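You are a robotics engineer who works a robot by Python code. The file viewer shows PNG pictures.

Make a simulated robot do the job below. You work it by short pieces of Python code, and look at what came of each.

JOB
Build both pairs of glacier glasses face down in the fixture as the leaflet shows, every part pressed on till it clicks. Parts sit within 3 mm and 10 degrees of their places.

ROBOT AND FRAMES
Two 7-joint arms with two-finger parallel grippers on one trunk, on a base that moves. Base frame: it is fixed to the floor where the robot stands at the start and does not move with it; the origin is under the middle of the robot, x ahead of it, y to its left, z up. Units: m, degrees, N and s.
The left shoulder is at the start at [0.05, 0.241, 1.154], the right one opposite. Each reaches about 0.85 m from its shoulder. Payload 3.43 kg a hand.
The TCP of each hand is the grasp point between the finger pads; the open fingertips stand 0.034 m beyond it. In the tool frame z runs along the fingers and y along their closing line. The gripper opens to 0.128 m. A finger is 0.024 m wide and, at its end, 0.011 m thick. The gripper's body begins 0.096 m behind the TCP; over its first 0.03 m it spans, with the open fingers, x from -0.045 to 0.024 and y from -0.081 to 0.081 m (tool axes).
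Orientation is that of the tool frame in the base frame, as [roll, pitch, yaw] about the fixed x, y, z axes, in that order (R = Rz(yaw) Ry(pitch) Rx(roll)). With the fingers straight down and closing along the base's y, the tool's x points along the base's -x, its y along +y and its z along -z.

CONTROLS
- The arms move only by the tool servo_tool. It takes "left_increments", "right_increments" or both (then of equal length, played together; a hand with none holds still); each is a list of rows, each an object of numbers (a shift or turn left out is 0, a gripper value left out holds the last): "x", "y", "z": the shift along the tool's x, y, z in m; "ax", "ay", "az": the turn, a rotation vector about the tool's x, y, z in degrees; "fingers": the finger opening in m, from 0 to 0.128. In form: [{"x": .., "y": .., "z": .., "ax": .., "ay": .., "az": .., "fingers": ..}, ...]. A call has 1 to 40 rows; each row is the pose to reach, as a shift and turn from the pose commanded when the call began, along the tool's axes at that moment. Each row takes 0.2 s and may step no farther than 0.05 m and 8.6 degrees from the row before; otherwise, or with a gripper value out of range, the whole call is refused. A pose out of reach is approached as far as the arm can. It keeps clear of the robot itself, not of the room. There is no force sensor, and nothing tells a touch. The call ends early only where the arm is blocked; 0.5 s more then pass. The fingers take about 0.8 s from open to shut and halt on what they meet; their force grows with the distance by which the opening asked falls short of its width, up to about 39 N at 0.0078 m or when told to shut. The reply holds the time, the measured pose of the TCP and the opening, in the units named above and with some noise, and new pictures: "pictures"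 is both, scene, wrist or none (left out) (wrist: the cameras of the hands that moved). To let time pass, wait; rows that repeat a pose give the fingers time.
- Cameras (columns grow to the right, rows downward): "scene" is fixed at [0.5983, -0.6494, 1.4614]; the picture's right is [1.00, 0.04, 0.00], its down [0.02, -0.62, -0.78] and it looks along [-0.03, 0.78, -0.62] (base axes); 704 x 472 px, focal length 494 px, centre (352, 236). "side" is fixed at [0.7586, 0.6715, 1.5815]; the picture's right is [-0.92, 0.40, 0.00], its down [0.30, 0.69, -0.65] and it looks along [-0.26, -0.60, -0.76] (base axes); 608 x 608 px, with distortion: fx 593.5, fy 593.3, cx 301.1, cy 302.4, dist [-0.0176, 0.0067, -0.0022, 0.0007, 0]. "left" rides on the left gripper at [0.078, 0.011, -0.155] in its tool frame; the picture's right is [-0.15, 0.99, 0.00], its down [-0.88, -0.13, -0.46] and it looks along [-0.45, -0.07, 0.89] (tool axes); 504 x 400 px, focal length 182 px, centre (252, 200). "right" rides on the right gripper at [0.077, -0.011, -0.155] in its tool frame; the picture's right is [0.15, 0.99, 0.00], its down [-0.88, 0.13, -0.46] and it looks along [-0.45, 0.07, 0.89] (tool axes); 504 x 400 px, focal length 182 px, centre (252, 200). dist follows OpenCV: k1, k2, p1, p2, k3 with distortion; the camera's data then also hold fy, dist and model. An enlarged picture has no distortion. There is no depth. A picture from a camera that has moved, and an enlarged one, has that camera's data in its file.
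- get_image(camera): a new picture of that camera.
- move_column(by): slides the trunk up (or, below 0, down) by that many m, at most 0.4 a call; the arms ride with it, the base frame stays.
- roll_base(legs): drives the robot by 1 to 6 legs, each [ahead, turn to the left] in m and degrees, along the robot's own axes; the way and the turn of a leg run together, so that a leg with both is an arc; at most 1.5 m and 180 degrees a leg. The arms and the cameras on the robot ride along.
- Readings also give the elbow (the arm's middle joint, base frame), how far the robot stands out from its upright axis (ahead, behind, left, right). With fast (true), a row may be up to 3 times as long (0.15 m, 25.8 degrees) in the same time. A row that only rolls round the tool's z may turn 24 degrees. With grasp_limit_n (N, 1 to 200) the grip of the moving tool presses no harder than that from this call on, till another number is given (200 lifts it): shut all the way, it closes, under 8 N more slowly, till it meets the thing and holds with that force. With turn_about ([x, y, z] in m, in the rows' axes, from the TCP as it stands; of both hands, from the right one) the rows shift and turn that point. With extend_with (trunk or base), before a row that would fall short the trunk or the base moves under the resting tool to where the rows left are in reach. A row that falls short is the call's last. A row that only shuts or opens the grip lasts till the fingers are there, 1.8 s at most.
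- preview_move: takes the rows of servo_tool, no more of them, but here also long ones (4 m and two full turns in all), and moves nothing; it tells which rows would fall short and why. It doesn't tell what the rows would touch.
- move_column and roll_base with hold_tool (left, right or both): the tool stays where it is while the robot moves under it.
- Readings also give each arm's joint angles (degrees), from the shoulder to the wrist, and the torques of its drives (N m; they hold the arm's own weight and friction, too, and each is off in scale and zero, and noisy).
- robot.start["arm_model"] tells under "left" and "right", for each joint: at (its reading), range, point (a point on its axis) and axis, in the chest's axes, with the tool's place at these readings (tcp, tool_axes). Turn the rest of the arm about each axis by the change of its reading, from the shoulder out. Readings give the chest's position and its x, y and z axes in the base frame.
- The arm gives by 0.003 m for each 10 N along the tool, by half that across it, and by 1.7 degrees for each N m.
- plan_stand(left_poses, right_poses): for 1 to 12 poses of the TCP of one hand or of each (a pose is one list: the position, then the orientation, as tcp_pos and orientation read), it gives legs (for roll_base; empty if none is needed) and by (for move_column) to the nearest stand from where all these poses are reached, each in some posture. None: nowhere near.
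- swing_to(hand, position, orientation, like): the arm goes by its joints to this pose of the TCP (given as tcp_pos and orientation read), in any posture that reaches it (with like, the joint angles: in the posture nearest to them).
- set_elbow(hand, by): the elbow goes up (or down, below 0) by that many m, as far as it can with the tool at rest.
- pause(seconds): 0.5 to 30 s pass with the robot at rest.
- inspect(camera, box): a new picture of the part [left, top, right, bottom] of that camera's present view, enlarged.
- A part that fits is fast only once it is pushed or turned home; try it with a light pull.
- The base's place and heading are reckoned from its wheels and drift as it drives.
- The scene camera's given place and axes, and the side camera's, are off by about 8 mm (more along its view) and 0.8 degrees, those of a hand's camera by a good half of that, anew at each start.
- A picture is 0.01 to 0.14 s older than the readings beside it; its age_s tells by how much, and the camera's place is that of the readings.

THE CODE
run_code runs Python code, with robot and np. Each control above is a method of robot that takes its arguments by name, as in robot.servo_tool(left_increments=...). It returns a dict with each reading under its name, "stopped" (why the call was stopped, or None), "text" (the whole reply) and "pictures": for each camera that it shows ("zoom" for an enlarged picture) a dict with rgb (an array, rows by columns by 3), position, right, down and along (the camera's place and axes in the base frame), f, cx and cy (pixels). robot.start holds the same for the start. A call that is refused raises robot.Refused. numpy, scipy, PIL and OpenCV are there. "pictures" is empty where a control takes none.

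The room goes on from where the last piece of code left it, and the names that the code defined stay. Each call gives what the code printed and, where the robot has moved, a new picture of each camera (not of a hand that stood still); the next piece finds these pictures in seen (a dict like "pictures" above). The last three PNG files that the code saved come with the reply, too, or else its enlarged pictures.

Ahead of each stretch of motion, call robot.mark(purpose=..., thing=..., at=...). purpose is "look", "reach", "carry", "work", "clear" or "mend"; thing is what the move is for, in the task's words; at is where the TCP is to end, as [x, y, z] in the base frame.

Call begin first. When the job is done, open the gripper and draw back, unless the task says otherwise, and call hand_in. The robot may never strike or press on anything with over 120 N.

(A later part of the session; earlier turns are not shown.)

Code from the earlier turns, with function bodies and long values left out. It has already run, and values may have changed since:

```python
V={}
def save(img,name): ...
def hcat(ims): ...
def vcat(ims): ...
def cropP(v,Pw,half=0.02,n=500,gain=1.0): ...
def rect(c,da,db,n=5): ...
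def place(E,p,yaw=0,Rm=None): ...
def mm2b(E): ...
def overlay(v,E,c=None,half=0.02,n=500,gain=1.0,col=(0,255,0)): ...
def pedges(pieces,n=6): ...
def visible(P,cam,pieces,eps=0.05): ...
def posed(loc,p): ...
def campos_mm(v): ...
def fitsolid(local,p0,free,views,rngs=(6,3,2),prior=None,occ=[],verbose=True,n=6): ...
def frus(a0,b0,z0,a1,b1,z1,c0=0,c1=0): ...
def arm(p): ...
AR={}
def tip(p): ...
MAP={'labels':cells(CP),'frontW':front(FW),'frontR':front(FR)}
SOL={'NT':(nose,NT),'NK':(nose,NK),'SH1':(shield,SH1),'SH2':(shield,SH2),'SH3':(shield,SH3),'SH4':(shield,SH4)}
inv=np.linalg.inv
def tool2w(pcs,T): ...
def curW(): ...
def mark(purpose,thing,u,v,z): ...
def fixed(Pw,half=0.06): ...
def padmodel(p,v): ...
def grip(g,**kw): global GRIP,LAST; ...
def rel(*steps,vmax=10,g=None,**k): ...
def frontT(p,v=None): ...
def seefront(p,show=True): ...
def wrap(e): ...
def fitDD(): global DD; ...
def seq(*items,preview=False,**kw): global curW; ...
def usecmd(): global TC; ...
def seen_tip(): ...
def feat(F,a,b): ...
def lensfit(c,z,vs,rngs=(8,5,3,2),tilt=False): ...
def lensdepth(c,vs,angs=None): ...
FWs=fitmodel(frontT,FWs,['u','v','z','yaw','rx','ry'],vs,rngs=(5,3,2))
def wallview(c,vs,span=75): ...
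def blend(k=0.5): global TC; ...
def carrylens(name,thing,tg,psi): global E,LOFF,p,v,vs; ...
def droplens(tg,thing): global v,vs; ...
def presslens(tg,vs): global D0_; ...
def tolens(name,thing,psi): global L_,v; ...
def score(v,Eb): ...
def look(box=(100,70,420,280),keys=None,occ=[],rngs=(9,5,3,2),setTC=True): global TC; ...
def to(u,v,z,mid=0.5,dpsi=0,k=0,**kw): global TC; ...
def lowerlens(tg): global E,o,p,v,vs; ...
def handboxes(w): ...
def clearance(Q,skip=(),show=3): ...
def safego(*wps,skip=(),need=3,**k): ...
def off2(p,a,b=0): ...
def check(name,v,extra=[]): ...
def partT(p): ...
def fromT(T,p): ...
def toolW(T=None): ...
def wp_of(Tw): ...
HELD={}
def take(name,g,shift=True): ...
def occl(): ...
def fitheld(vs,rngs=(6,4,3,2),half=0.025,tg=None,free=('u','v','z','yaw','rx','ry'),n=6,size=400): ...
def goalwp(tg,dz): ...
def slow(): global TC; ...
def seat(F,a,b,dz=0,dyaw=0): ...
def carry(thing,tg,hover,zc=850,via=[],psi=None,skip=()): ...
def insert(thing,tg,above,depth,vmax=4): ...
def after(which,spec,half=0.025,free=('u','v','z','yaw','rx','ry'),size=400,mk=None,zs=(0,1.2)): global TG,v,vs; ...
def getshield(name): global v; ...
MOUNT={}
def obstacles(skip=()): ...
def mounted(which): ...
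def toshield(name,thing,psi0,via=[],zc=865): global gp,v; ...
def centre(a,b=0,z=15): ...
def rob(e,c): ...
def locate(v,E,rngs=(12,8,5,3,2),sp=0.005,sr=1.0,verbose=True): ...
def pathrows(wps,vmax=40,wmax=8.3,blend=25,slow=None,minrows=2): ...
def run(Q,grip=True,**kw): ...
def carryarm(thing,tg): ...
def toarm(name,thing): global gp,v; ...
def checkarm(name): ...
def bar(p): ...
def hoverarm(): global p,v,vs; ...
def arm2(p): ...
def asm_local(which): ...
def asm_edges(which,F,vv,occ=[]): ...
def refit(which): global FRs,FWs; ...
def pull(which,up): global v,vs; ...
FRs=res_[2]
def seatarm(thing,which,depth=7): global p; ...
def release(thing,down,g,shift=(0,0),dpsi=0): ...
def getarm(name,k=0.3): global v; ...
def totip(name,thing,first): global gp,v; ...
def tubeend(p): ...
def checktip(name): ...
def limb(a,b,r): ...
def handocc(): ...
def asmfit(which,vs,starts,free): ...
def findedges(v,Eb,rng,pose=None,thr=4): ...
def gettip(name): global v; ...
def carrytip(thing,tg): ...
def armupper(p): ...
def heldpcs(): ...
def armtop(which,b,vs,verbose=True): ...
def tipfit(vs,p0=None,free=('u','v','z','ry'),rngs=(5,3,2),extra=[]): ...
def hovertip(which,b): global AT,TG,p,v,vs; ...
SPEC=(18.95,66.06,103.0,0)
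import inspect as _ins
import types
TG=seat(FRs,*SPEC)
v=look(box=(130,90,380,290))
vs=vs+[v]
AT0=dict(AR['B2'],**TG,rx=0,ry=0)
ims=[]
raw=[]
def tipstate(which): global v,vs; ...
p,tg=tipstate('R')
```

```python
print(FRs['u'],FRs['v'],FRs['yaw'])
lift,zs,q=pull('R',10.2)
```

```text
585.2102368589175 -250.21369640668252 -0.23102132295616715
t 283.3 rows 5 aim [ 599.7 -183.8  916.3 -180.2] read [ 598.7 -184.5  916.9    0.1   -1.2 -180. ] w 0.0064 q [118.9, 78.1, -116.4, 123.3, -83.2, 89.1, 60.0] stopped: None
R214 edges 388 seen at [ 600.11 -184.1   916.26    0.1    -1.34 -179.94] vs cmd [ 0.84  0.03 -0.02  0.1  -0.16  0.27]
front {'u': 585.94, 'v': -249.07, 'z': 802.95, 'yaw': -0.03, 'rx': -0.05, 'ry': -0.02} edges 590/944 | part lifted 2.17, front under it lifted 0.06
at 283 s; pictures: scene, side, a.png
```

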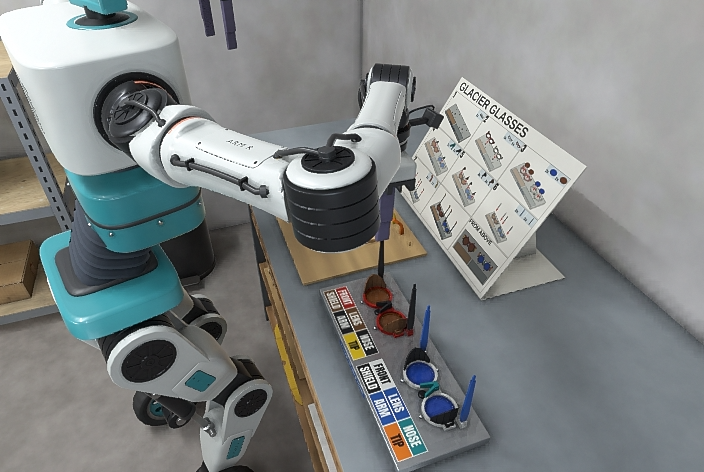

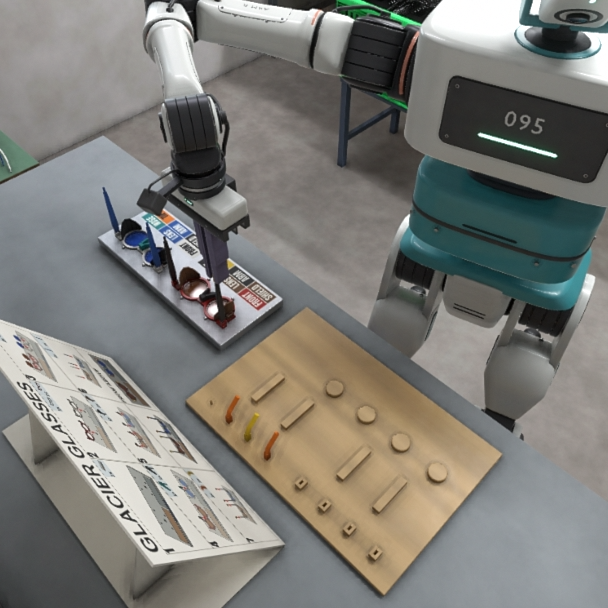

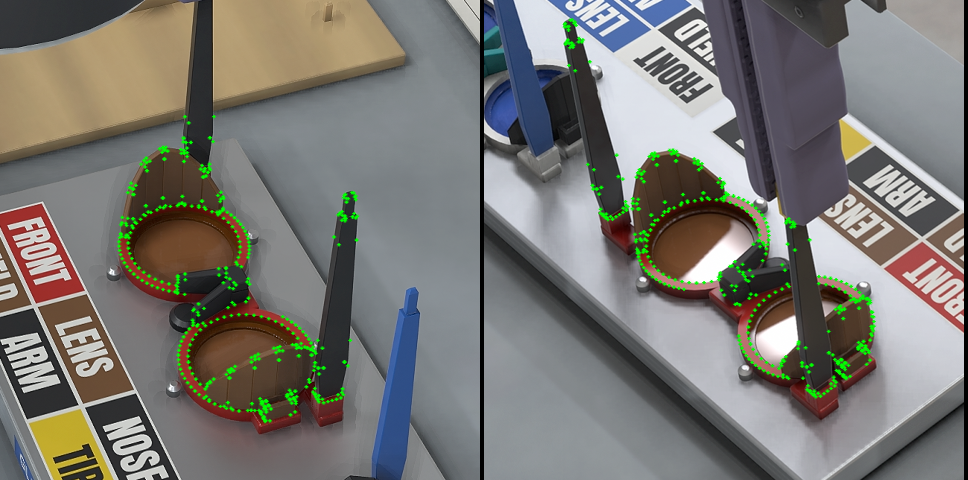

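```python
vprev=[k for k in V if k in('R211',)]
p,tg=tipstate('R')
vs2=fixed((tg['u'],tg['v'],908),0.015)
ims=[cropP(vv,np.array([tg['u'],tg['v'],908])/1000,0.012,600,1.5)[0] for vv in vs2]
save(hcat(ims),'b.png')
```

```text
R216 edges 482 seen at [ 600.09 -184.18  916.42    0.08   -1.31 -179.95] vs cmd [ 0.82 -0.05  0.14  0.08 -0.13  0.25]
front R {'u': 585.94, 'v': -249.07, 'z': 802.94, 'yaw': -0.01, 'rx': -0.05, 'ry': 0.01} edges 589/944
tip - seat (by hand pose) [-0.17 -1.18  2.33]
at 283 s; pictures: a.png, b.png
```

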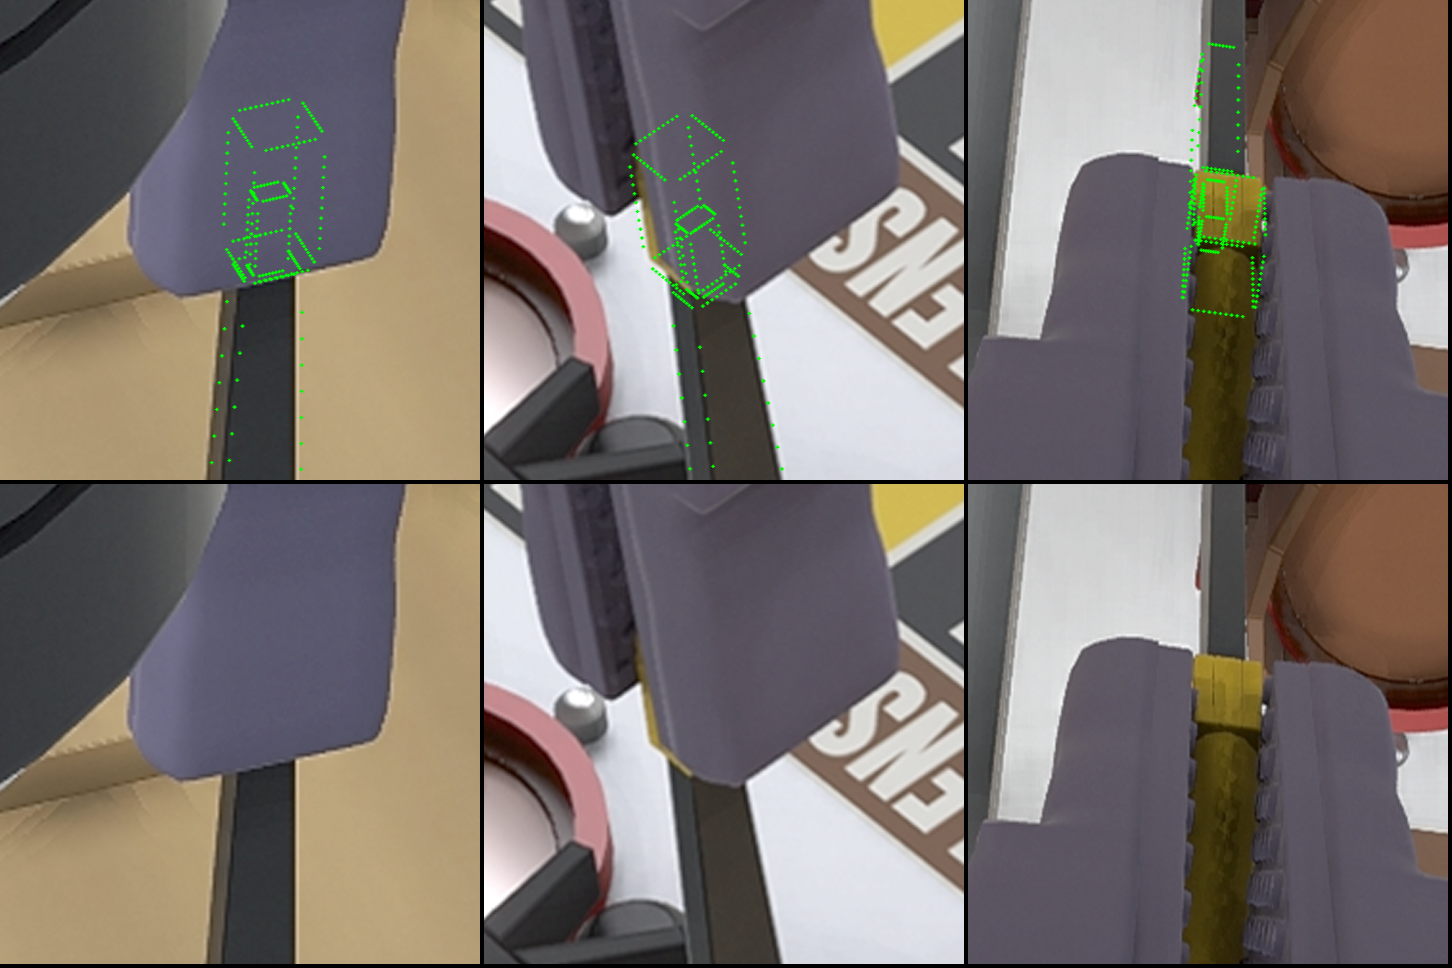

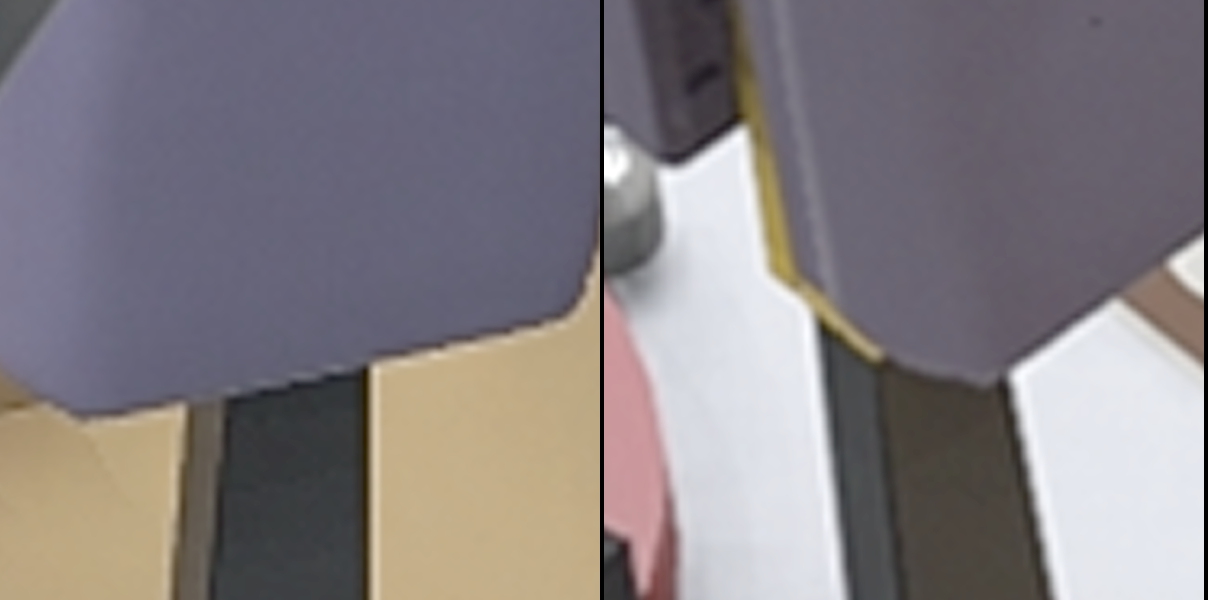

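```python
c=curW(); mark('mend','yellow tip',c[0],c[1],c[2]+10.5)
rel((0,0.3,10.5),vmax=8)
p,tg=tipstate('R')
```

```text
t 284.3 rows 4 aim [ 599.7 -183.5  926.8 -180.2] read [ 598.6 -183.9  928.     0.1   -1.2 -180. ] w 0.0064 q [119.7, 77.9, -115.2, 123.2, -81.9, 90.7, 60.2] stopped: None
R220 edges 616 seen at [ 599.51 -183.43  926.83    0.08   -1.31 -179.95] vs cmd [ 0.24  0.4   0.05  0.08 -0.13  0.26]
front R {'u': 585.93, 'v': -249.07, 'z': 802.95, 'yaw': -0.0, 'rx': -0.05, 'ry': -0.04} edges 593/955
tip - seat (by hand pose) [-0.73 -0.43 12.74]
at 284 s; pictures: scene, right, side, a.png
```

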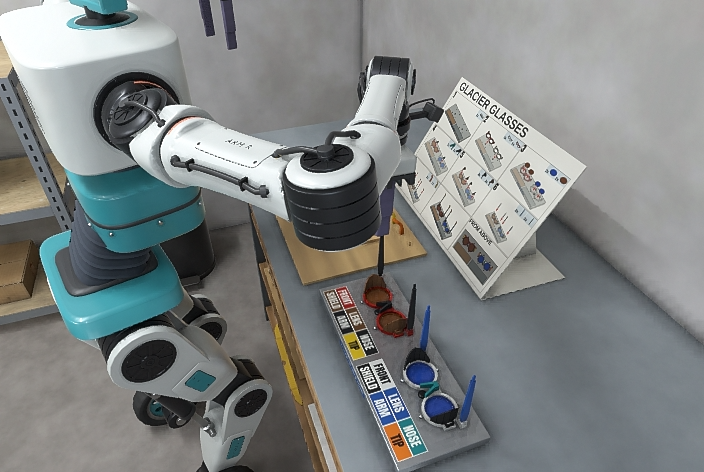

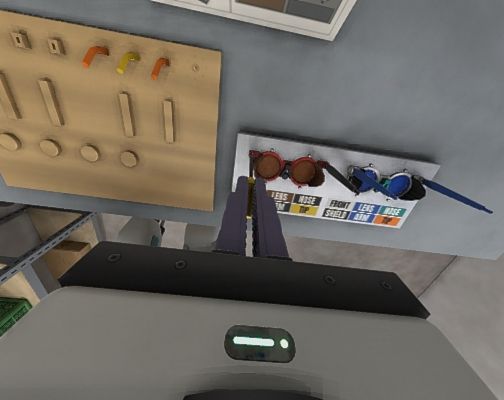

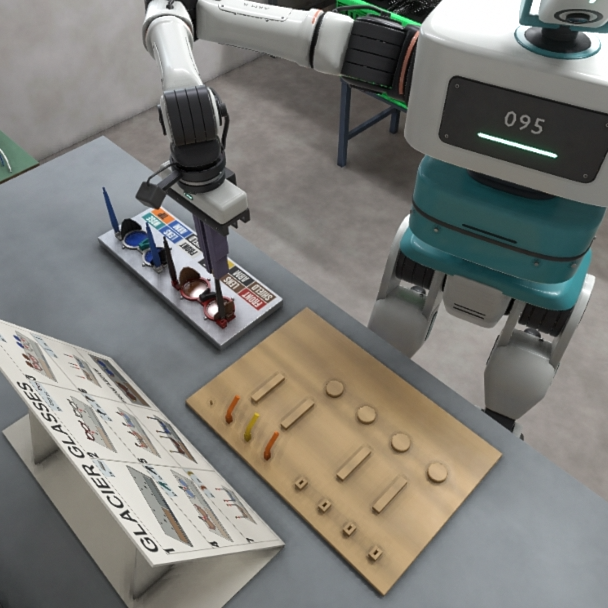

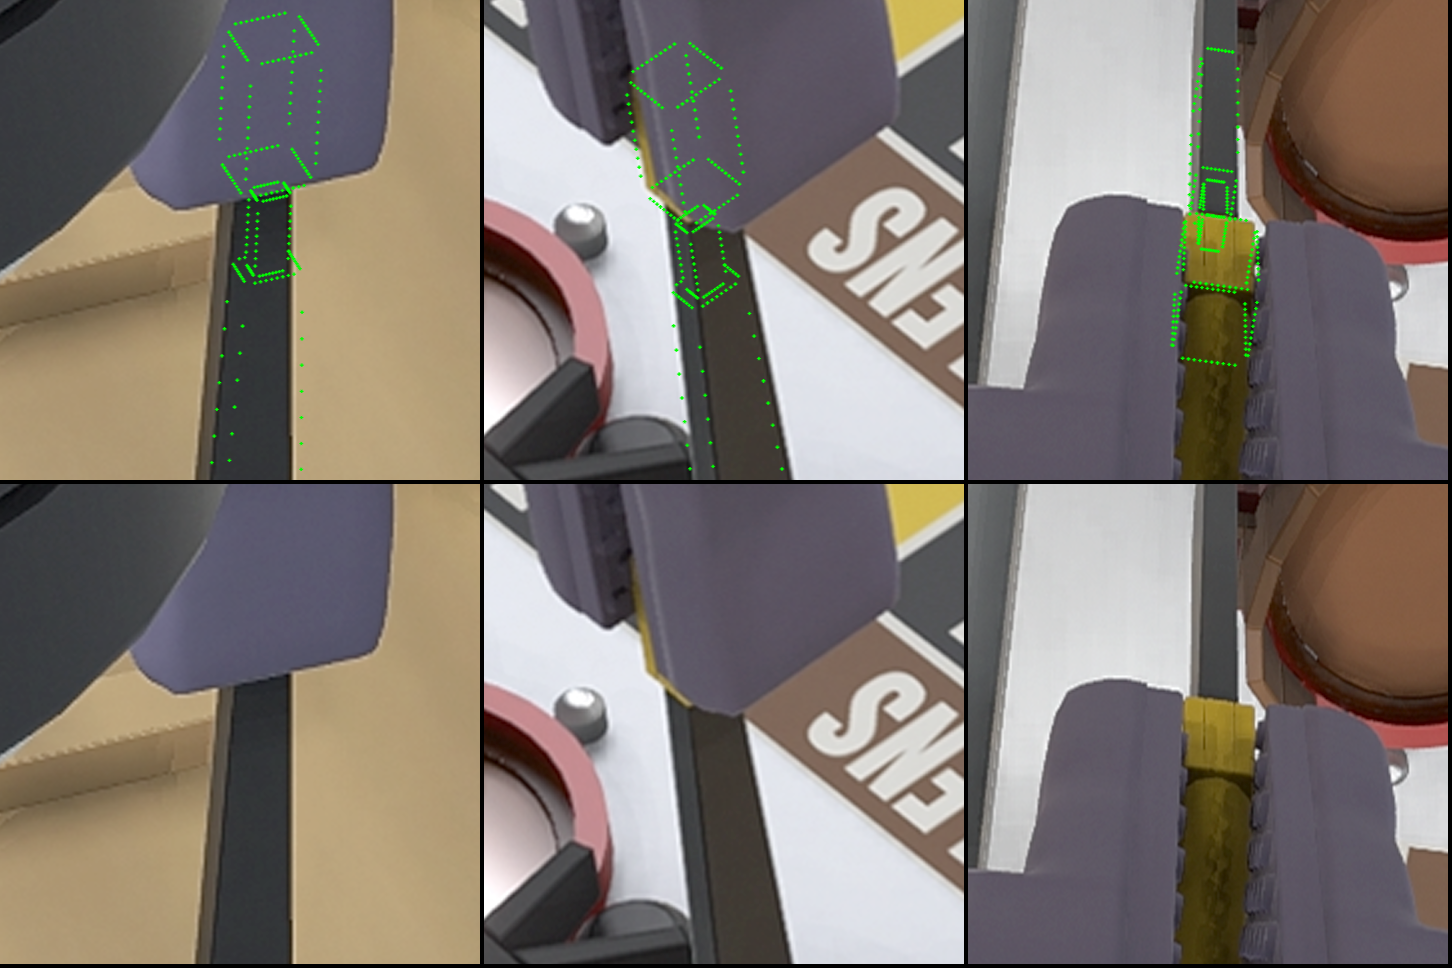

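```python
vs2=fixed((tg['u'],tg['v'],815),0.025)
v2=look(box=(215,130,295,200),setTC=False) if False else None
ims=[cropP(vv,np.array([tg['u'],tg['v'],815])/1000,0.022,640,1.5)[0] for vv in vs2]
save(hcat(ims),'b.png')
for k in MOUNT: print(k,MOUNT[k][2],MOUNT[k][3],MOUNT[k][0].__name__)
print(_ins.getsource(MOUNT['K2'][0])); print(MOUNT['K2'][1])
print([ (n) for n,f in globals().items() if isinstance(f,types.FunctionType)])
```

```text
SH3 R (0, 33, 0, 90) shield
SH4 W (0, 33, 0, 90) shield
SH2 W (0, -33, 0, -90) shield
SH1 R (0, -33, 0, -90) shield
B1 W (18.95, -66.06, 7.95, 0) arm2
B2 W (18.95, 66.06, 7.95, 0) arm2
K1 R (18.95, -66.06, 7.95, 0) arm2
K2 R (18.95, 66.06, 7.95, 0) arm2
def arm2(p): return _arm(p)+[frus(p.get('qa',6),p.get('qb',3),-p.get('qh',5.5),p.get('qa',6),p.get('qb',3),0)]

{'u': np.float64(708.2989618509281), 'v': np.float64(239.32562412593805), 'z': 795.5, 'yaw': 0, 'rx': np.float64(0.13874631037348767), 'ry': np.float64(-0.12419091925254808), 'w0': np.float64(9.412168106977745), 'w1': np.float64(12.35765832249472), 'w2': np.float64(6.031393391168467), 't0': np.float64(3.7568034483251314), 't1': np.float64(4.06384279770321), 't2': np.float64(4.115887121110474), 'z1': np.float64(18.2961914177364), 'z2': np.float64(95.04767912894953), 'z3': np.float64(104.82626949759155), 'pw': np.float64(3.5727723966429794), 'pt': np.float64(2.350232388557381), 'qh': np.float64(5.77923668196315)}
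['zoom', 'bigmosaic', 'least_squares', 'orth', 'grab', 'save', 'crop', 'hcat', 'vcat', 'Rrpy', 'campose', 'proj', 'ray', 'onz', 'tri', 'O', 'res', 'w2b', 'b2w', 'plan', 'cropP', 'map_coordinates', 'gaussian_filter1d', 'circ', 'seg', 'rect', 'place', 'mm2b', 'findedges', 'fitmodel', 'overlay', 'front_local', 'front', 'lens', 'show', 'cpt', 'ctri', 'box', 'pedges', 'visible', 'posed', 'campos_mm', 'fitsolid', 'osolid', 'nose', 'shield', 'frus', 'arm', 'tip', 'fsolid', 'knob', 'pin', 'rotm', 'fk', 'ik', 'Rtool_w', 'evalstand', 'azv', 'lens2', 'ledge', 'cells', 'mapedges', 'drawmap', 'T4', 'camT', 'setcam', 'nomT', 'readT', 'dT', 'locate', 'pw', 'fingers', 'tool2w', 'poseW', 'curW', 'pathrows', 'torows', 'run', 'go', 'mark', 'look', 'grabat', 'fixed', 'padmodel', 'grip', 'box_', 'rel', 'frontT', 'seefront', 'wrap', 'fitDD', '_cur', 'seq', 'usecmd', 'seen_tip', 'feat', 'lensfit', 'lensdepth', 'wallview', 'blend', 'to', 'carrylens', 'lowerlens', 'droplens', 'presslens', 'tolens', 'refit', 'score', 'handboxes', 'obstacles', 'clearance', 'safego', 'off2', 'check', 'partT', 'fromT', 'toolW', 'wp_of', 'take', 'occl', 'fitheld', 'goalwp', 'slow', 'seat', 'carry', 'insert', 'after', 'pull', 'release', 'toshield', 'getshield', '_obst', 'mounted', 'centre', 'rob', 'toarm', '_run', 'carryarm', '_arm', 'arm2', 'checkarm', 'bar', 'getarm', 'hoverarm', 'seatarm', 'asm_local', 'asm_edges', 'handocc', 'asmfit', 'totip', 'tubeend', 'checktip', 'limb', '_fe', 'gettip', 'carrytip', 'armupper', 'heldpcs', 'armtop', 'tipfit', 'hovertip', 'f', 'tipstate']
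at 284 s; pictures: b.png
```

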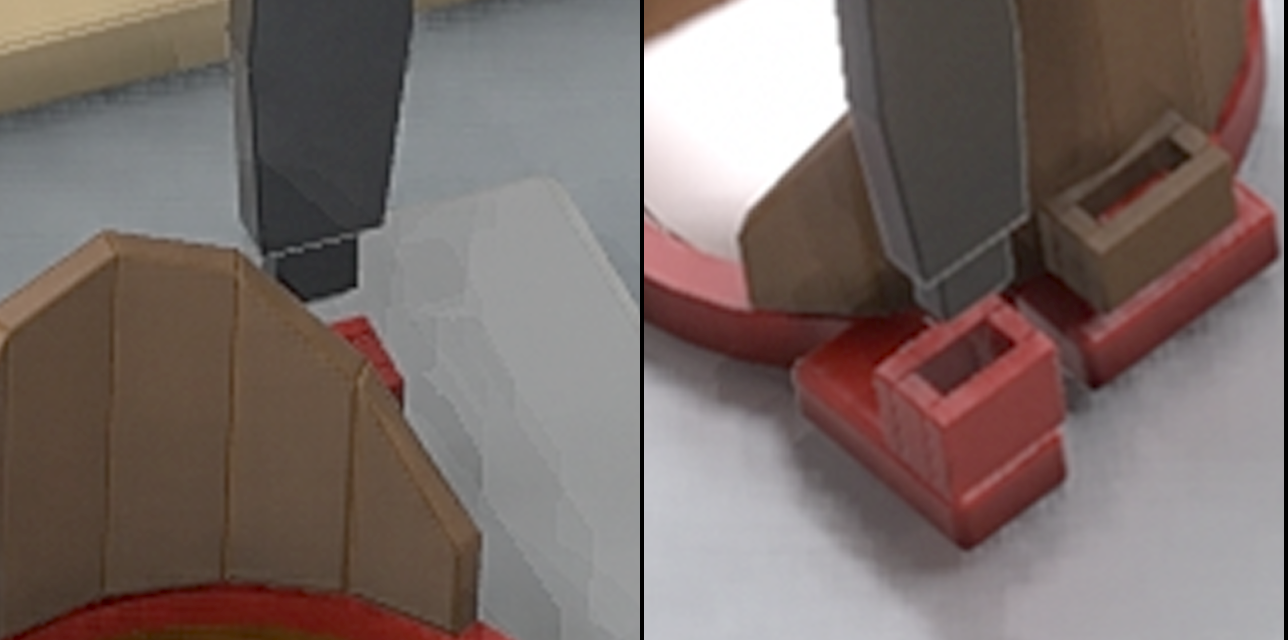

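```python
P0=np.array([604.8,-183.5,810])/1000
save(vcat([hcat([cropP(k,P0,0.018,380,1.5)[0] for k in('D208','D212','D215','D221')]),hcat([cropP(k,np.array([604.8,-316.5,810])/1000,0.018,380,1.5)[0] for k in('S208','S212','S215','S221')])]),'a.png')
K2=MOUNT.pop('K2')
for a,b in(('S208','D208'),('S212','D212'),('S215','D215'),('S221','D221')):
    F0=dict(FRs,z=802.84,rx=0,ry=0)
    starts=[dict(F0,u=585.33+du,v=-250.0+dv,yaw=0,rx=rx,z=802.84-rx*1.1) for du in(-0.3,0.7) for dv in(-0.5,0.9) for rx in (0,-0.5)]
    q,sc,n,_=asmfit('R',[a,b],starts,['u','v','yaw','z','rx','ry']); print(a,{k:round(float(q[k]),2) for k in('u','v','z','yaw','rx','ry')},sc,n)
    best=None
    for z0 in ((0,) if a in('S208','S212') else (2.3,) if a=='S215' else (12.7,)):
      for du in(-0.7,0,0.7):
        for dv in(-0.7,0,0.7):
            s0=seat(q,18.95,66.06,7.95); p0=dict(K2[1],**dict(s0,u=s0['u']+du,v=s0['v']+dv,z=s0['z']+z0),rx=0,ry=0)
            occ=[h@partT(q)[:3,:3].T+partT(q)[:3,3] for h in asm_local('R')]+handocc()
            r=fitsolid(arm,p0,['u','v','z','rx','ry'],[a,b],rngs=(4,3,2),occ=occ,n=12,verbose=False,prior=dict(u=1,v=1,z=1,rx=1,ry=1))
            pcs=posed(arm(r),r); E_=pedges(pcs,10); sc=sum(score(vv,mm2b(E_[visible(E_[:,:3],campos_mm(vv),pcs+occ)])) for vv in (a,b))
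            if best is None or sc>best[0]: best=(sc,r)
    r=best[1]; print('   arm - seat',np.round([r[k]-s0[k] for k in'uvz'],2),'tilt',np.round([r['rx'],r['ry']],2),best[0])
```

```text
S208 {'u': 585.2, 'v': -249.81, 'z': 802.96, 'yaw': -0.18, 'rx': -0.05, 'ry': -0.06} 581 966
   arm - seat [ 0.18 -0.26 -1.24] tilt [ 0.73 -0.41] 168
S212 {'u': 585.24, 'v': -249.76, 'z': 803.69, 'yaw': -0.21, 'rx': -0.84, 'ry': 0.36} 583 966
   arm - seat [ 0.19 -0.09 -1.46] tilt [-0.75  0.65] 121
S215 {'u': 585.93, 'v': -249.07, 'z': 802.95, 'yaw': -0.01, 'rx': -0.05, 'ry': -0.06} 594 966
   arm - seat [-0.88 -1.67  1.56] tilt [-0.77  0.61] 122
S221 {'u': 585.94, 'v': -249.07, 'z': 802.93, 'yaw': -0.01, 'rx': -0.07, 'ry': -0.06} 609 966
   arm - seat [-0.68 -0.03 13.06] tilt [-0.39  0.21] 138
at 284 s; pictures: a.png
```

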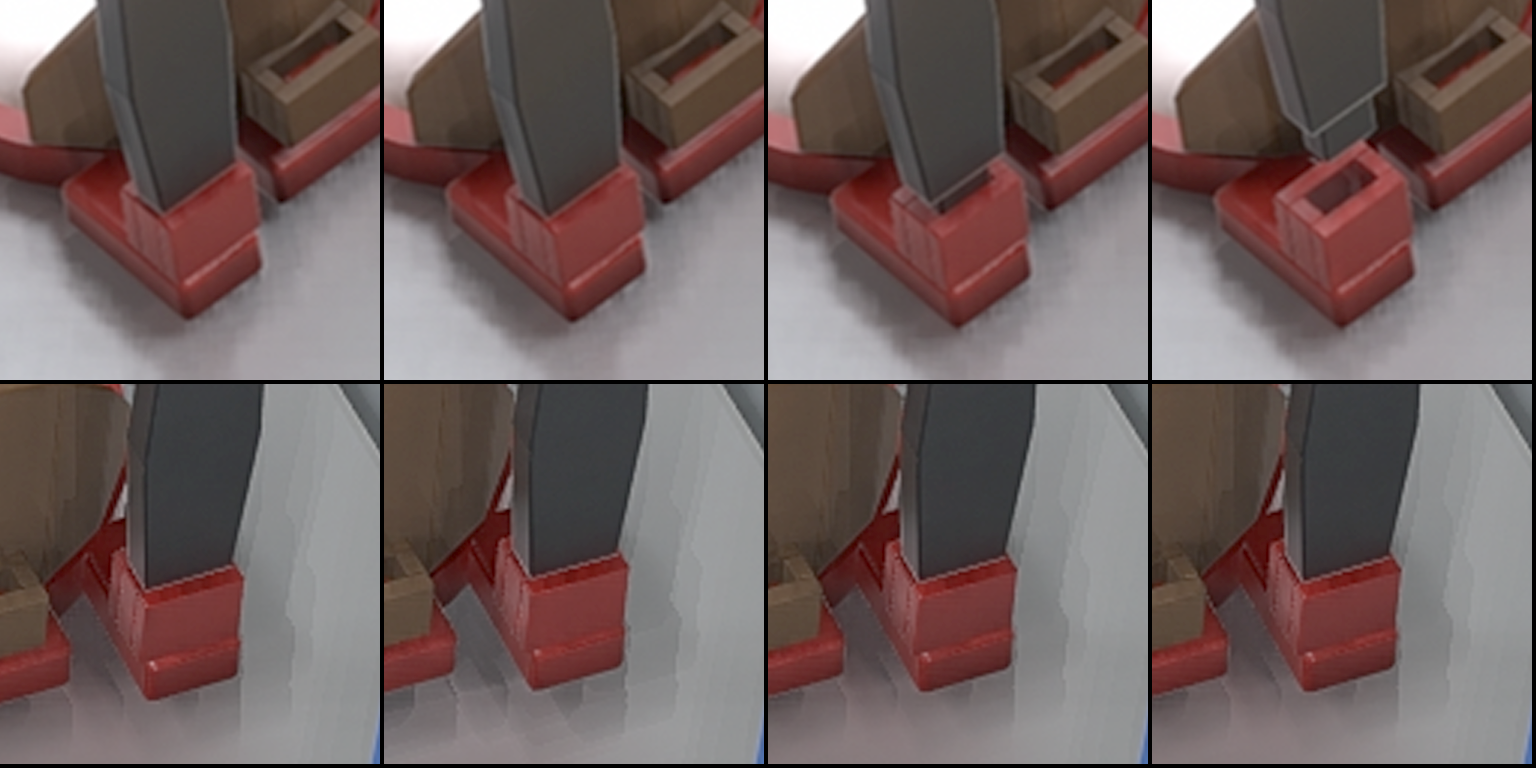

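```python
A2=K2[1]
def foot(p):
    return [frus(A2['w0'],A2['t0'],0,A2['w1'],A2['t1'],A2['z1']),frus(6,3,-A2['qh'],6,3,0)]
def sockE(F,b):
    s=seat(F,18.95,b,F['sz']); T=partT(dict(s,rx=0,ry=0))
    return place(np.vstack([rect((0,0,0),F['so_a'],F['so_b'],8),rect((0,0,0),F['si_a'],F['si_b'],8)]),T[:3,3],Rm=T[:3,:3])
def footfit(which,b,z0,show=True):
    F=FWs if which=='W' else FRs; s0=seat(F,18.95,b,7.95); vs2=fixed((s0['u'],s0['v'],815),0.028)
    T=partT(dict(F,z=802.84,rx=0,ry=0)); occ=[h@T[:3,:3].T+T[:3,3] for h in asm_local(which)]+handocc(); out=[]
    for du in(-0.7,0,0.7):
        for dv in(-0.7,0,0.7):
            p0=dict(s0,u=s0['u']+du,v=s0['v']+dv,z=s0['z']+z0,rx=0,ry=0)
            r=fitsolid(foot,p0,['u','v','z'],vs2,rngs=(6,4,2),occ=occ,n=12,verbose=False,prior=dict(u=1,v=1,z=0.5))
            pcs=posed(foot(r),r); E_=pedges(pcs,12); out.append((sum(score(vv,mm2b(E_[visible(E_[:,:3],campos_mm(vv),pcs+occ)])) for vv in vs2),r))
    out.sort(key=lambda x:-x[0])
    for sc,r in out[:4]: print('foot - seat',np.round([r[k]-s0[k] for k in'uvz'],2),sc)
    r=out[0][1]; pcs=posed(foot(r),r); E_=pedges(pcs,10)
    save(hcat([overlay(vv,np.vstack([E_[visible(E_[:,:3],campos_mm(vv),pcs+occ)],sockE(F,b)]),(s0['u'],s0['v'],s0['z']+5),0.02,700,1.5) for vv in vs2]),'a.png')
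    return r,s0
r,s0=footfit('R',66.06,12.9)
```

```text
foot - seat [-0.58  0.36 12.88] 157
foot - seat [-0.63  0.16 13.08] 157
foot - seat [-0.56  0.38 12.91] 155
foot - seat [-0.56  0.37 12.9 ] 154
at 284 s; pictures: a.png
```

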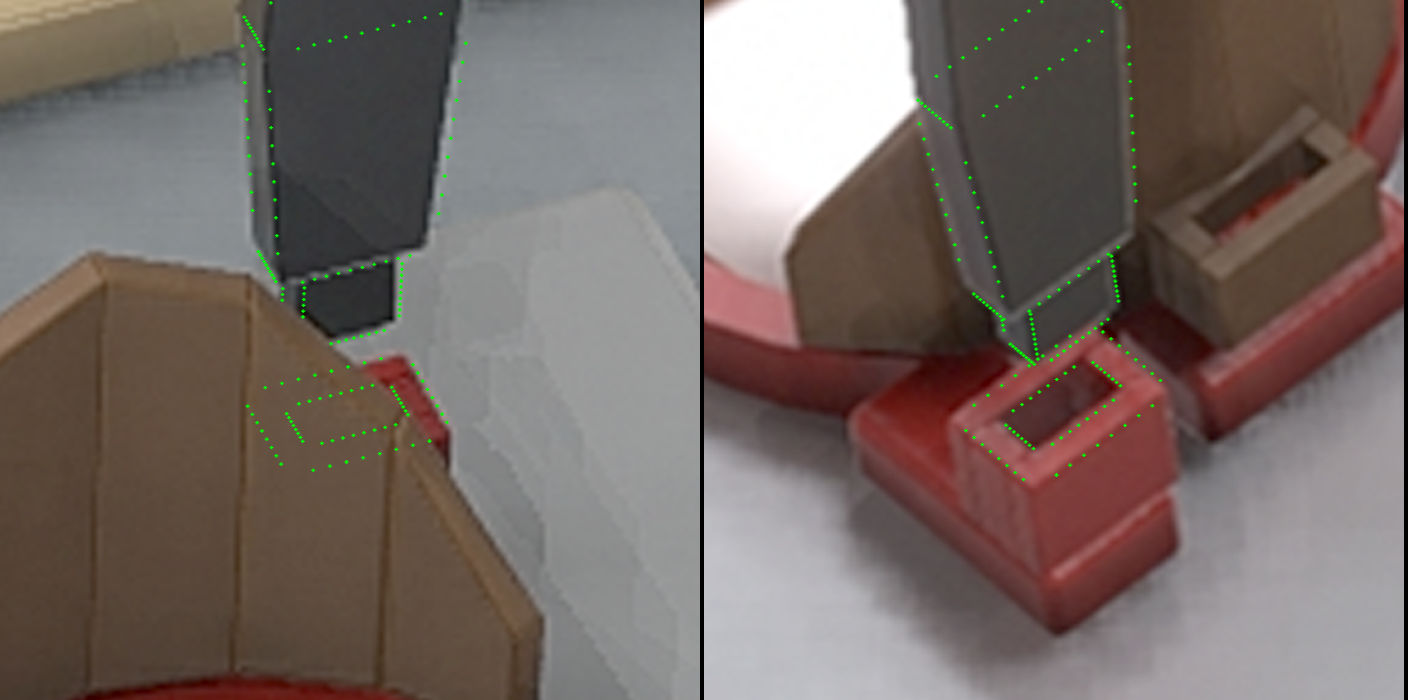

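```python
c=curW(); mark('mend','black arm',c[0]+0.4,c[1]-0.3,c[2]-12.9)
rel((0.4,-0.3,-5.2),vmax=4)
v=look(box=(80,30,430,280),setTC=False)
r,s0=footfit('R',66.06,7.7)
```

```text
t 285.2 rows 4 aim [ 600.1 -183.8  921.6 -180.2] read [ 600.9 -184.1  922.4    0.1   -1.1 -180. ] w 0.0064 q [119.1, 77.9, -115.5, 123.0, -82.5, 90.0, 60.0] stopped: None
R225 edges 611 seen at [ 600.9  -183.73  922.24    0.06   -1.26 -179.97] vs cmd [ 1.23  0.4   0.67  0.06 -0.08  0.23]
foot - seat [ 0.8  -0.02  8.16] 146
foot - seat [ 0.83 -0.05  8.13] 141
foot - seat [ 0.83 -0.06  8.13] 137
foot - seat [ 0.83 -0.06  8.1 ] 136
at 285 s; pictures: scene, right, side, a.png
```

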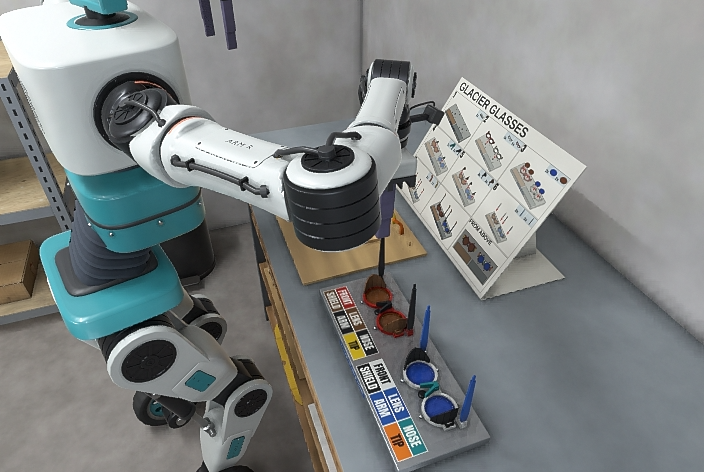

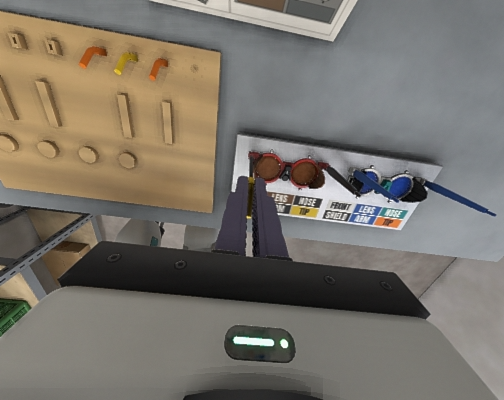

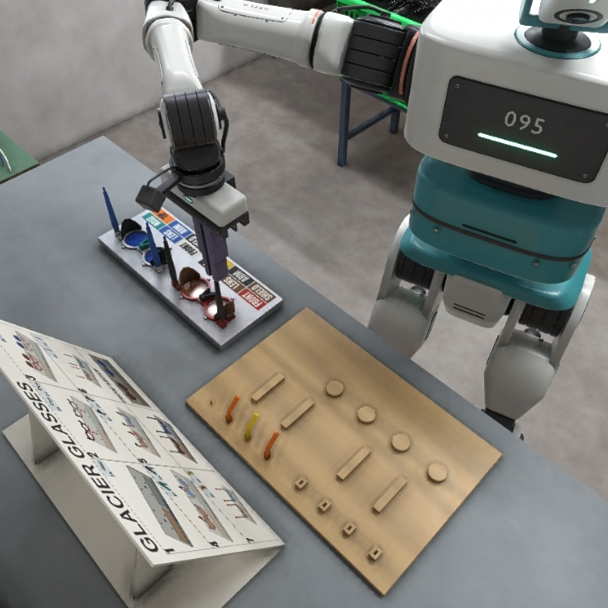

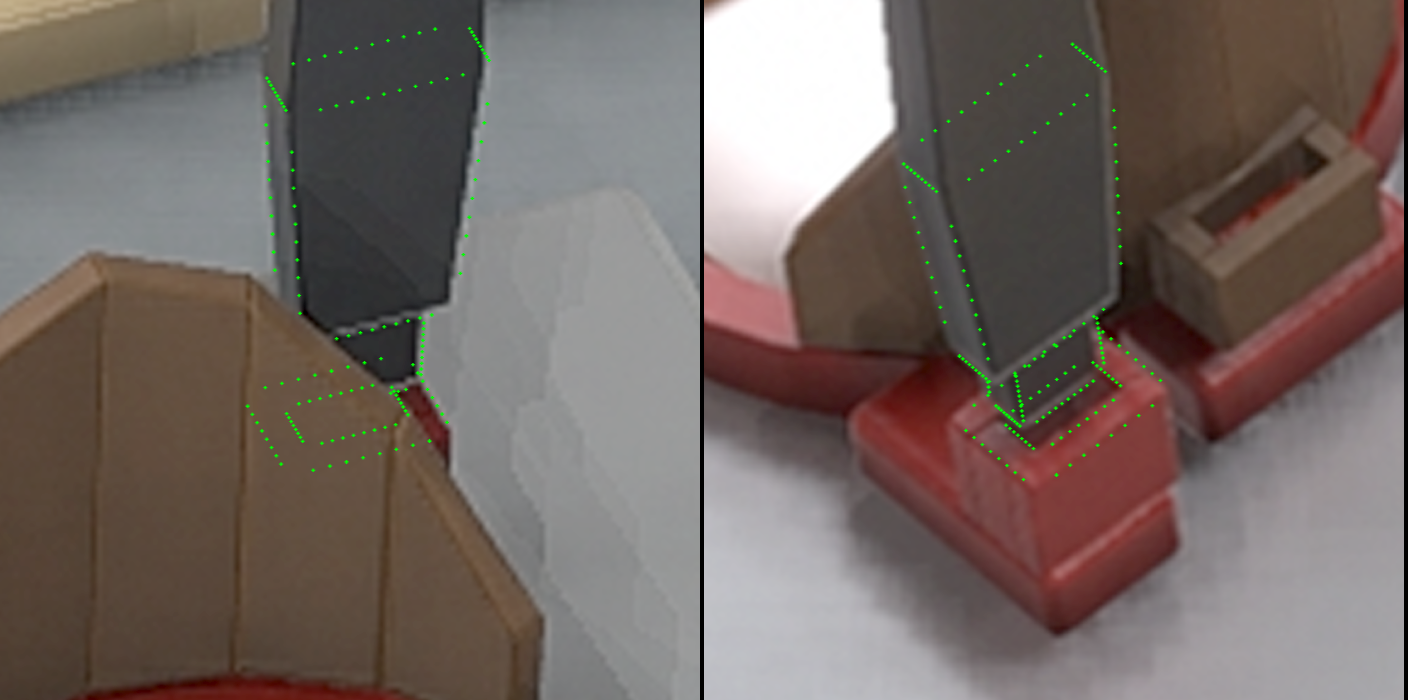

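```python
rel((-0.8,0,-1.0),(-0.8,0,-5.2),vmax=2)
v=look(box=(80,30,430,280),setTC=False)
r,s0=footfit('R',66.06,3.0)
```

```text
t 286.9 rows 6 aim [ 599.3 -183.8  916.4 -180.2] read [ 599.9 -184.3  915.5    0.1   -1.2 -180. ] w 0.0064 q [118.3, 78.0, -115.8, 123.3, -83.2, 89.2, 60.2] stopped: None
R227 edges 588 seen at [ 599.85 -183.36  916.09    0.1    -1.33 -179.97] vs cmd [ 0.98  0.77 -0.29  0.1  -0.15  0.23]
foot - seat [-0.32 -0.46  2.43] 114
foot - seat [-0.33 -0.47  2.41] 113
foot - seat [-0.39 -0.58  2.26] 113
foot - seat [-0.28 -0.37  2.54] 112
at 287 s; pictures: scene, right, side, a.png
```

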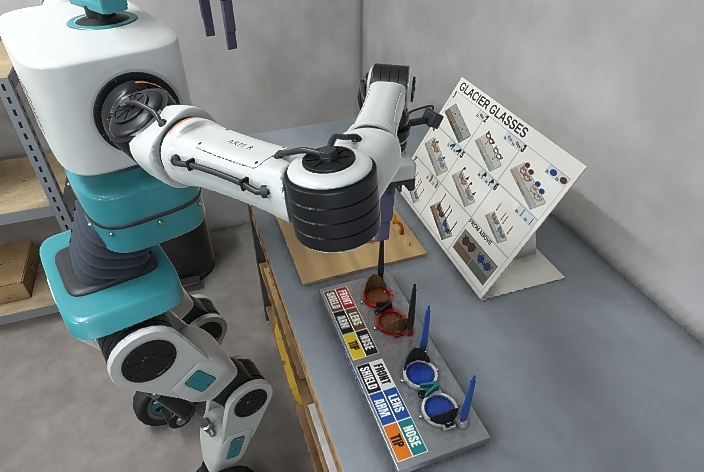

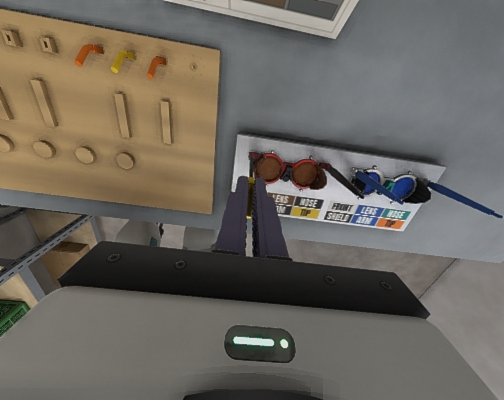

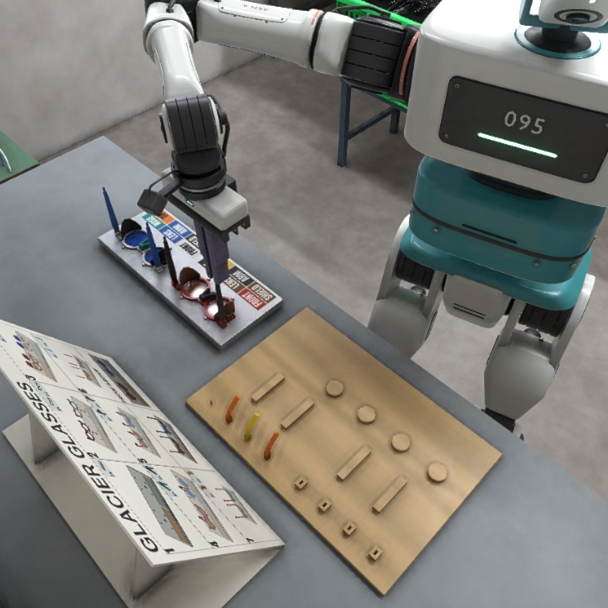

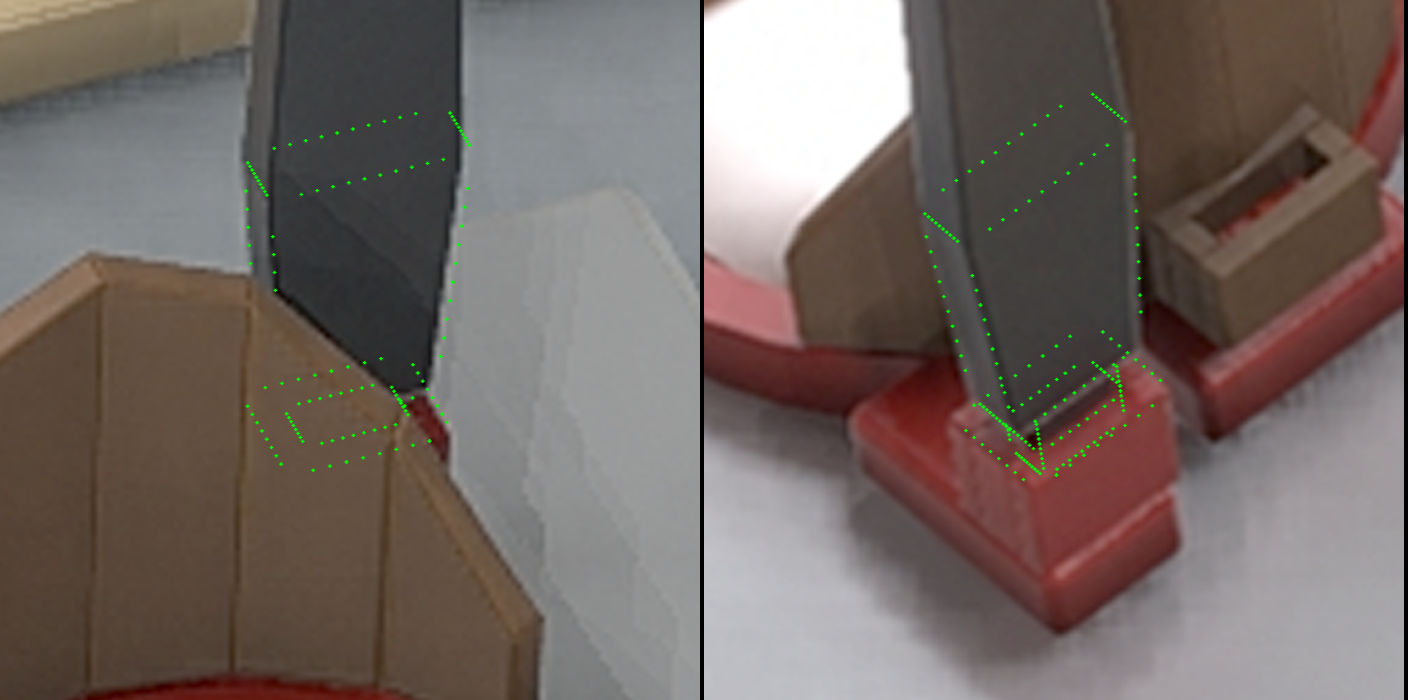

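```python
rel((0,-0.1,-10.4),vmax=4)
v=look(box=(80,30,430,280),setTC=False)
def frontfit(which):
    F=FWs if which=='W' else FRs; vsf=fixed((595,F['v'],835),0.105); F0=dict(F,z=802.84,rx=0,ry=0)
    starts=[dict(F0,v=F['v']+dv,rx=rx,z=802.84+abs(rx)*1.1) for dv in(-0.7,0,0.7) for rx in (0,-0.6,0.6)]
    q,sc,n,model=asmfit(which,vsf,starts,['u','v','yaw','z','rx','ry']); print('front',{k:round(float(q[k]),2) for k in('u','v','z','yaw','rx','ry')},sc,n)
    return q,vsf
q,vsf=frontfit('R')
r,s0=footfit('R',66.06,0.0)
vs2=fixed((s0['u'],s0['v'],812),0.02); save(hcat([cropP(vv,np.array([s0['u'],s0['v'],812])/1000,0.014,450,1.5)[0] for vv in vs2]),'a.png')
```

```text
t 288.2 rows 6 aim [ 599.3 -183.9  906.  -180.2] read [ 599.7 -182.6  914.2    0.    -0.6 -179.9] w 0.0064 q [117.7, 78.3, -115.8, 123.5, -84.1, 88.4, 60.2] stopped: None
R229 edges 570 seen at [ 601.05 -182.43  913.58   -0.11   -0.71 -179.9 ] vs cmd [ 2.18  1.81  7.6  -0.11  0.47  0.3 ]
front {'u': 586.07, 'v': -248.91, 'z': 803.59, 'yaw': 0.07, 'rx': -0.8, 'ry': 0.29} 566 965
foot - seat [ 0.07 -0.18 -0.1 ] 92
foot - seat [ 0.05 -0.24 -0.18] 92
foot - seat [ 0.05 -0.22 -0.14] 91
foot - seat [ 0.07 -0.19 -0.1 ] 91
at 288 s; pictures: scene, side, a.png
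```

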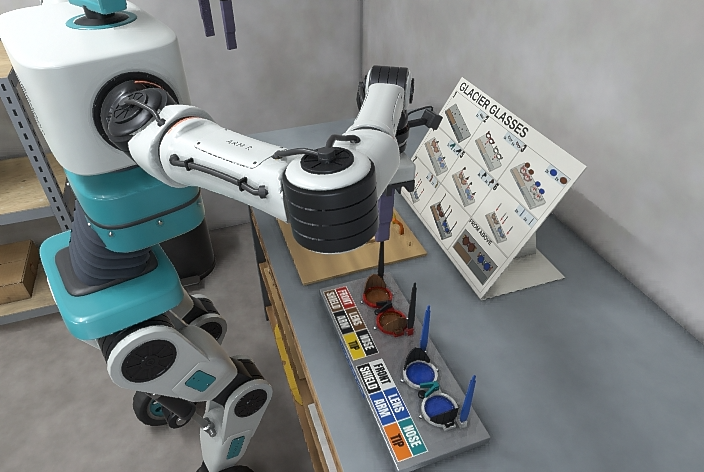

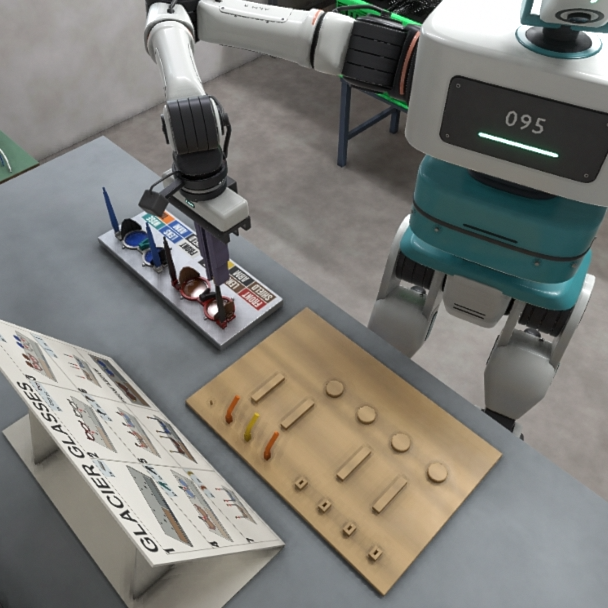

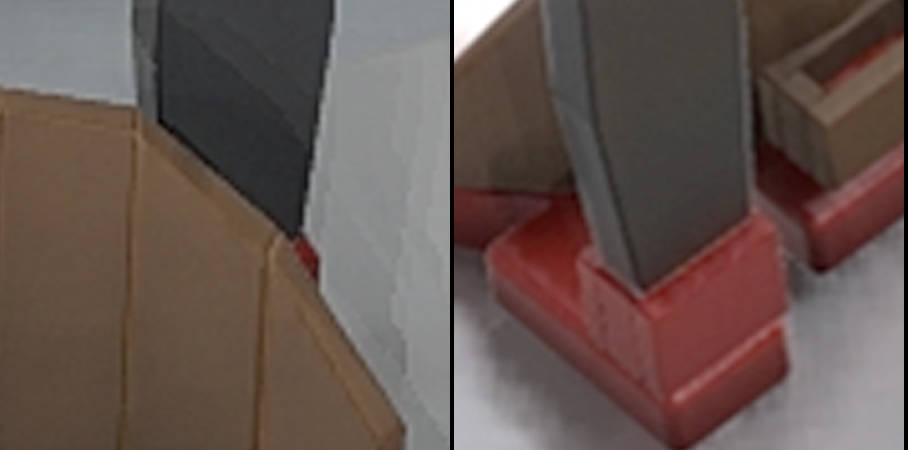

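```python
def pull2(which,steps,vmax=4):
    global v,vs
    rel(*steps,vmax=vmax,blend=1)
    v=look(setTC=False,keys=[k for k in MAP if k!='seat'+which]+list(SOL))
    F=FWs if which=='W' else FRs
    vs=fixed((595,F['v'],835),0.105)
    lift=fromT(toolW()@HELD['rel'],HELD['p'])['z']-TG['z']; sg=np.sign(SPEC[1])
    st=[dict(F,z=802.84+z0,rx=0,ry=0,v=F['v']+dv) for z0 in(0,lift/2,lift) for dv in(0,-0.8,0.8)]+[dict(F,z=802.84+lift/2,rx=sg*np.degrees(lift/132),ry=0,v=F['v']+dv) for dv in(0,-0.8,0.8)]
    q,sc,n,model=asmfit(which,vs,st,['u','v','z','yaw','rx','ry'])
    loc=inv(partT(dict(F,z=802.84,rx=0,ry=0)))@np.array([TG['u'],TG['v'],810.8,1]); zs=(partT(q)@loc)[2]-810.8
    print('front',{k:round(float(q[k]),2) for k in('u','v','z','yaw','rx','ry')},'edges %d/%d'%(sc,n),'| part lifted %.2f, front under it lifted %.2f'%(lift,zs))
    save(hcat([overlay(vv,model(q,vv),(595,F['v'],835),0.095,480,1.2) for vv in vs]+[cropP(vs[1] if sg>0 else vs[0],np.array([TG['u'],TG['v'],810])/1000,0.018,480,1.5)[0]]),'a.png')
    return lift,zs,q
TG=seat(FRs,*SPEC)
c=curW(); mark('work','black arm',c[0]+0.3,c[1]+0.2,c[2]+10.3)
lift,zs,q=pull2('R',[(0.8,0.8,7.8),(0.3,0.2,10.3)])
```

```text
t 289.5 rows 6 aim [ 599.6 -183.7  916.3 -180.2] read [ 600.1 -185.4  916.3    0.    -1.2 -179.9] w 0.0064 q [117.9, 78.3, -115.3, 123.3, -83.3, 89.3, 60.1] stopped: None
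R233 edges 405 seen at [ 599.79 -184.04  915.93    0.05   -1.32 -179.96] vs cmd [ 0.62 -0.01 -0.35  0.05 -0.14  0.24]
front {'u': 585.98, 'v': -249.14, 'z': 802.97, 'yaw': 0.19, 'rx': -0.08, 'ry': -0.08} edges 580/965 | part lifted 1.84, front under it lifted 0.07
at 290 s; pictures: scene, side, a.png
```

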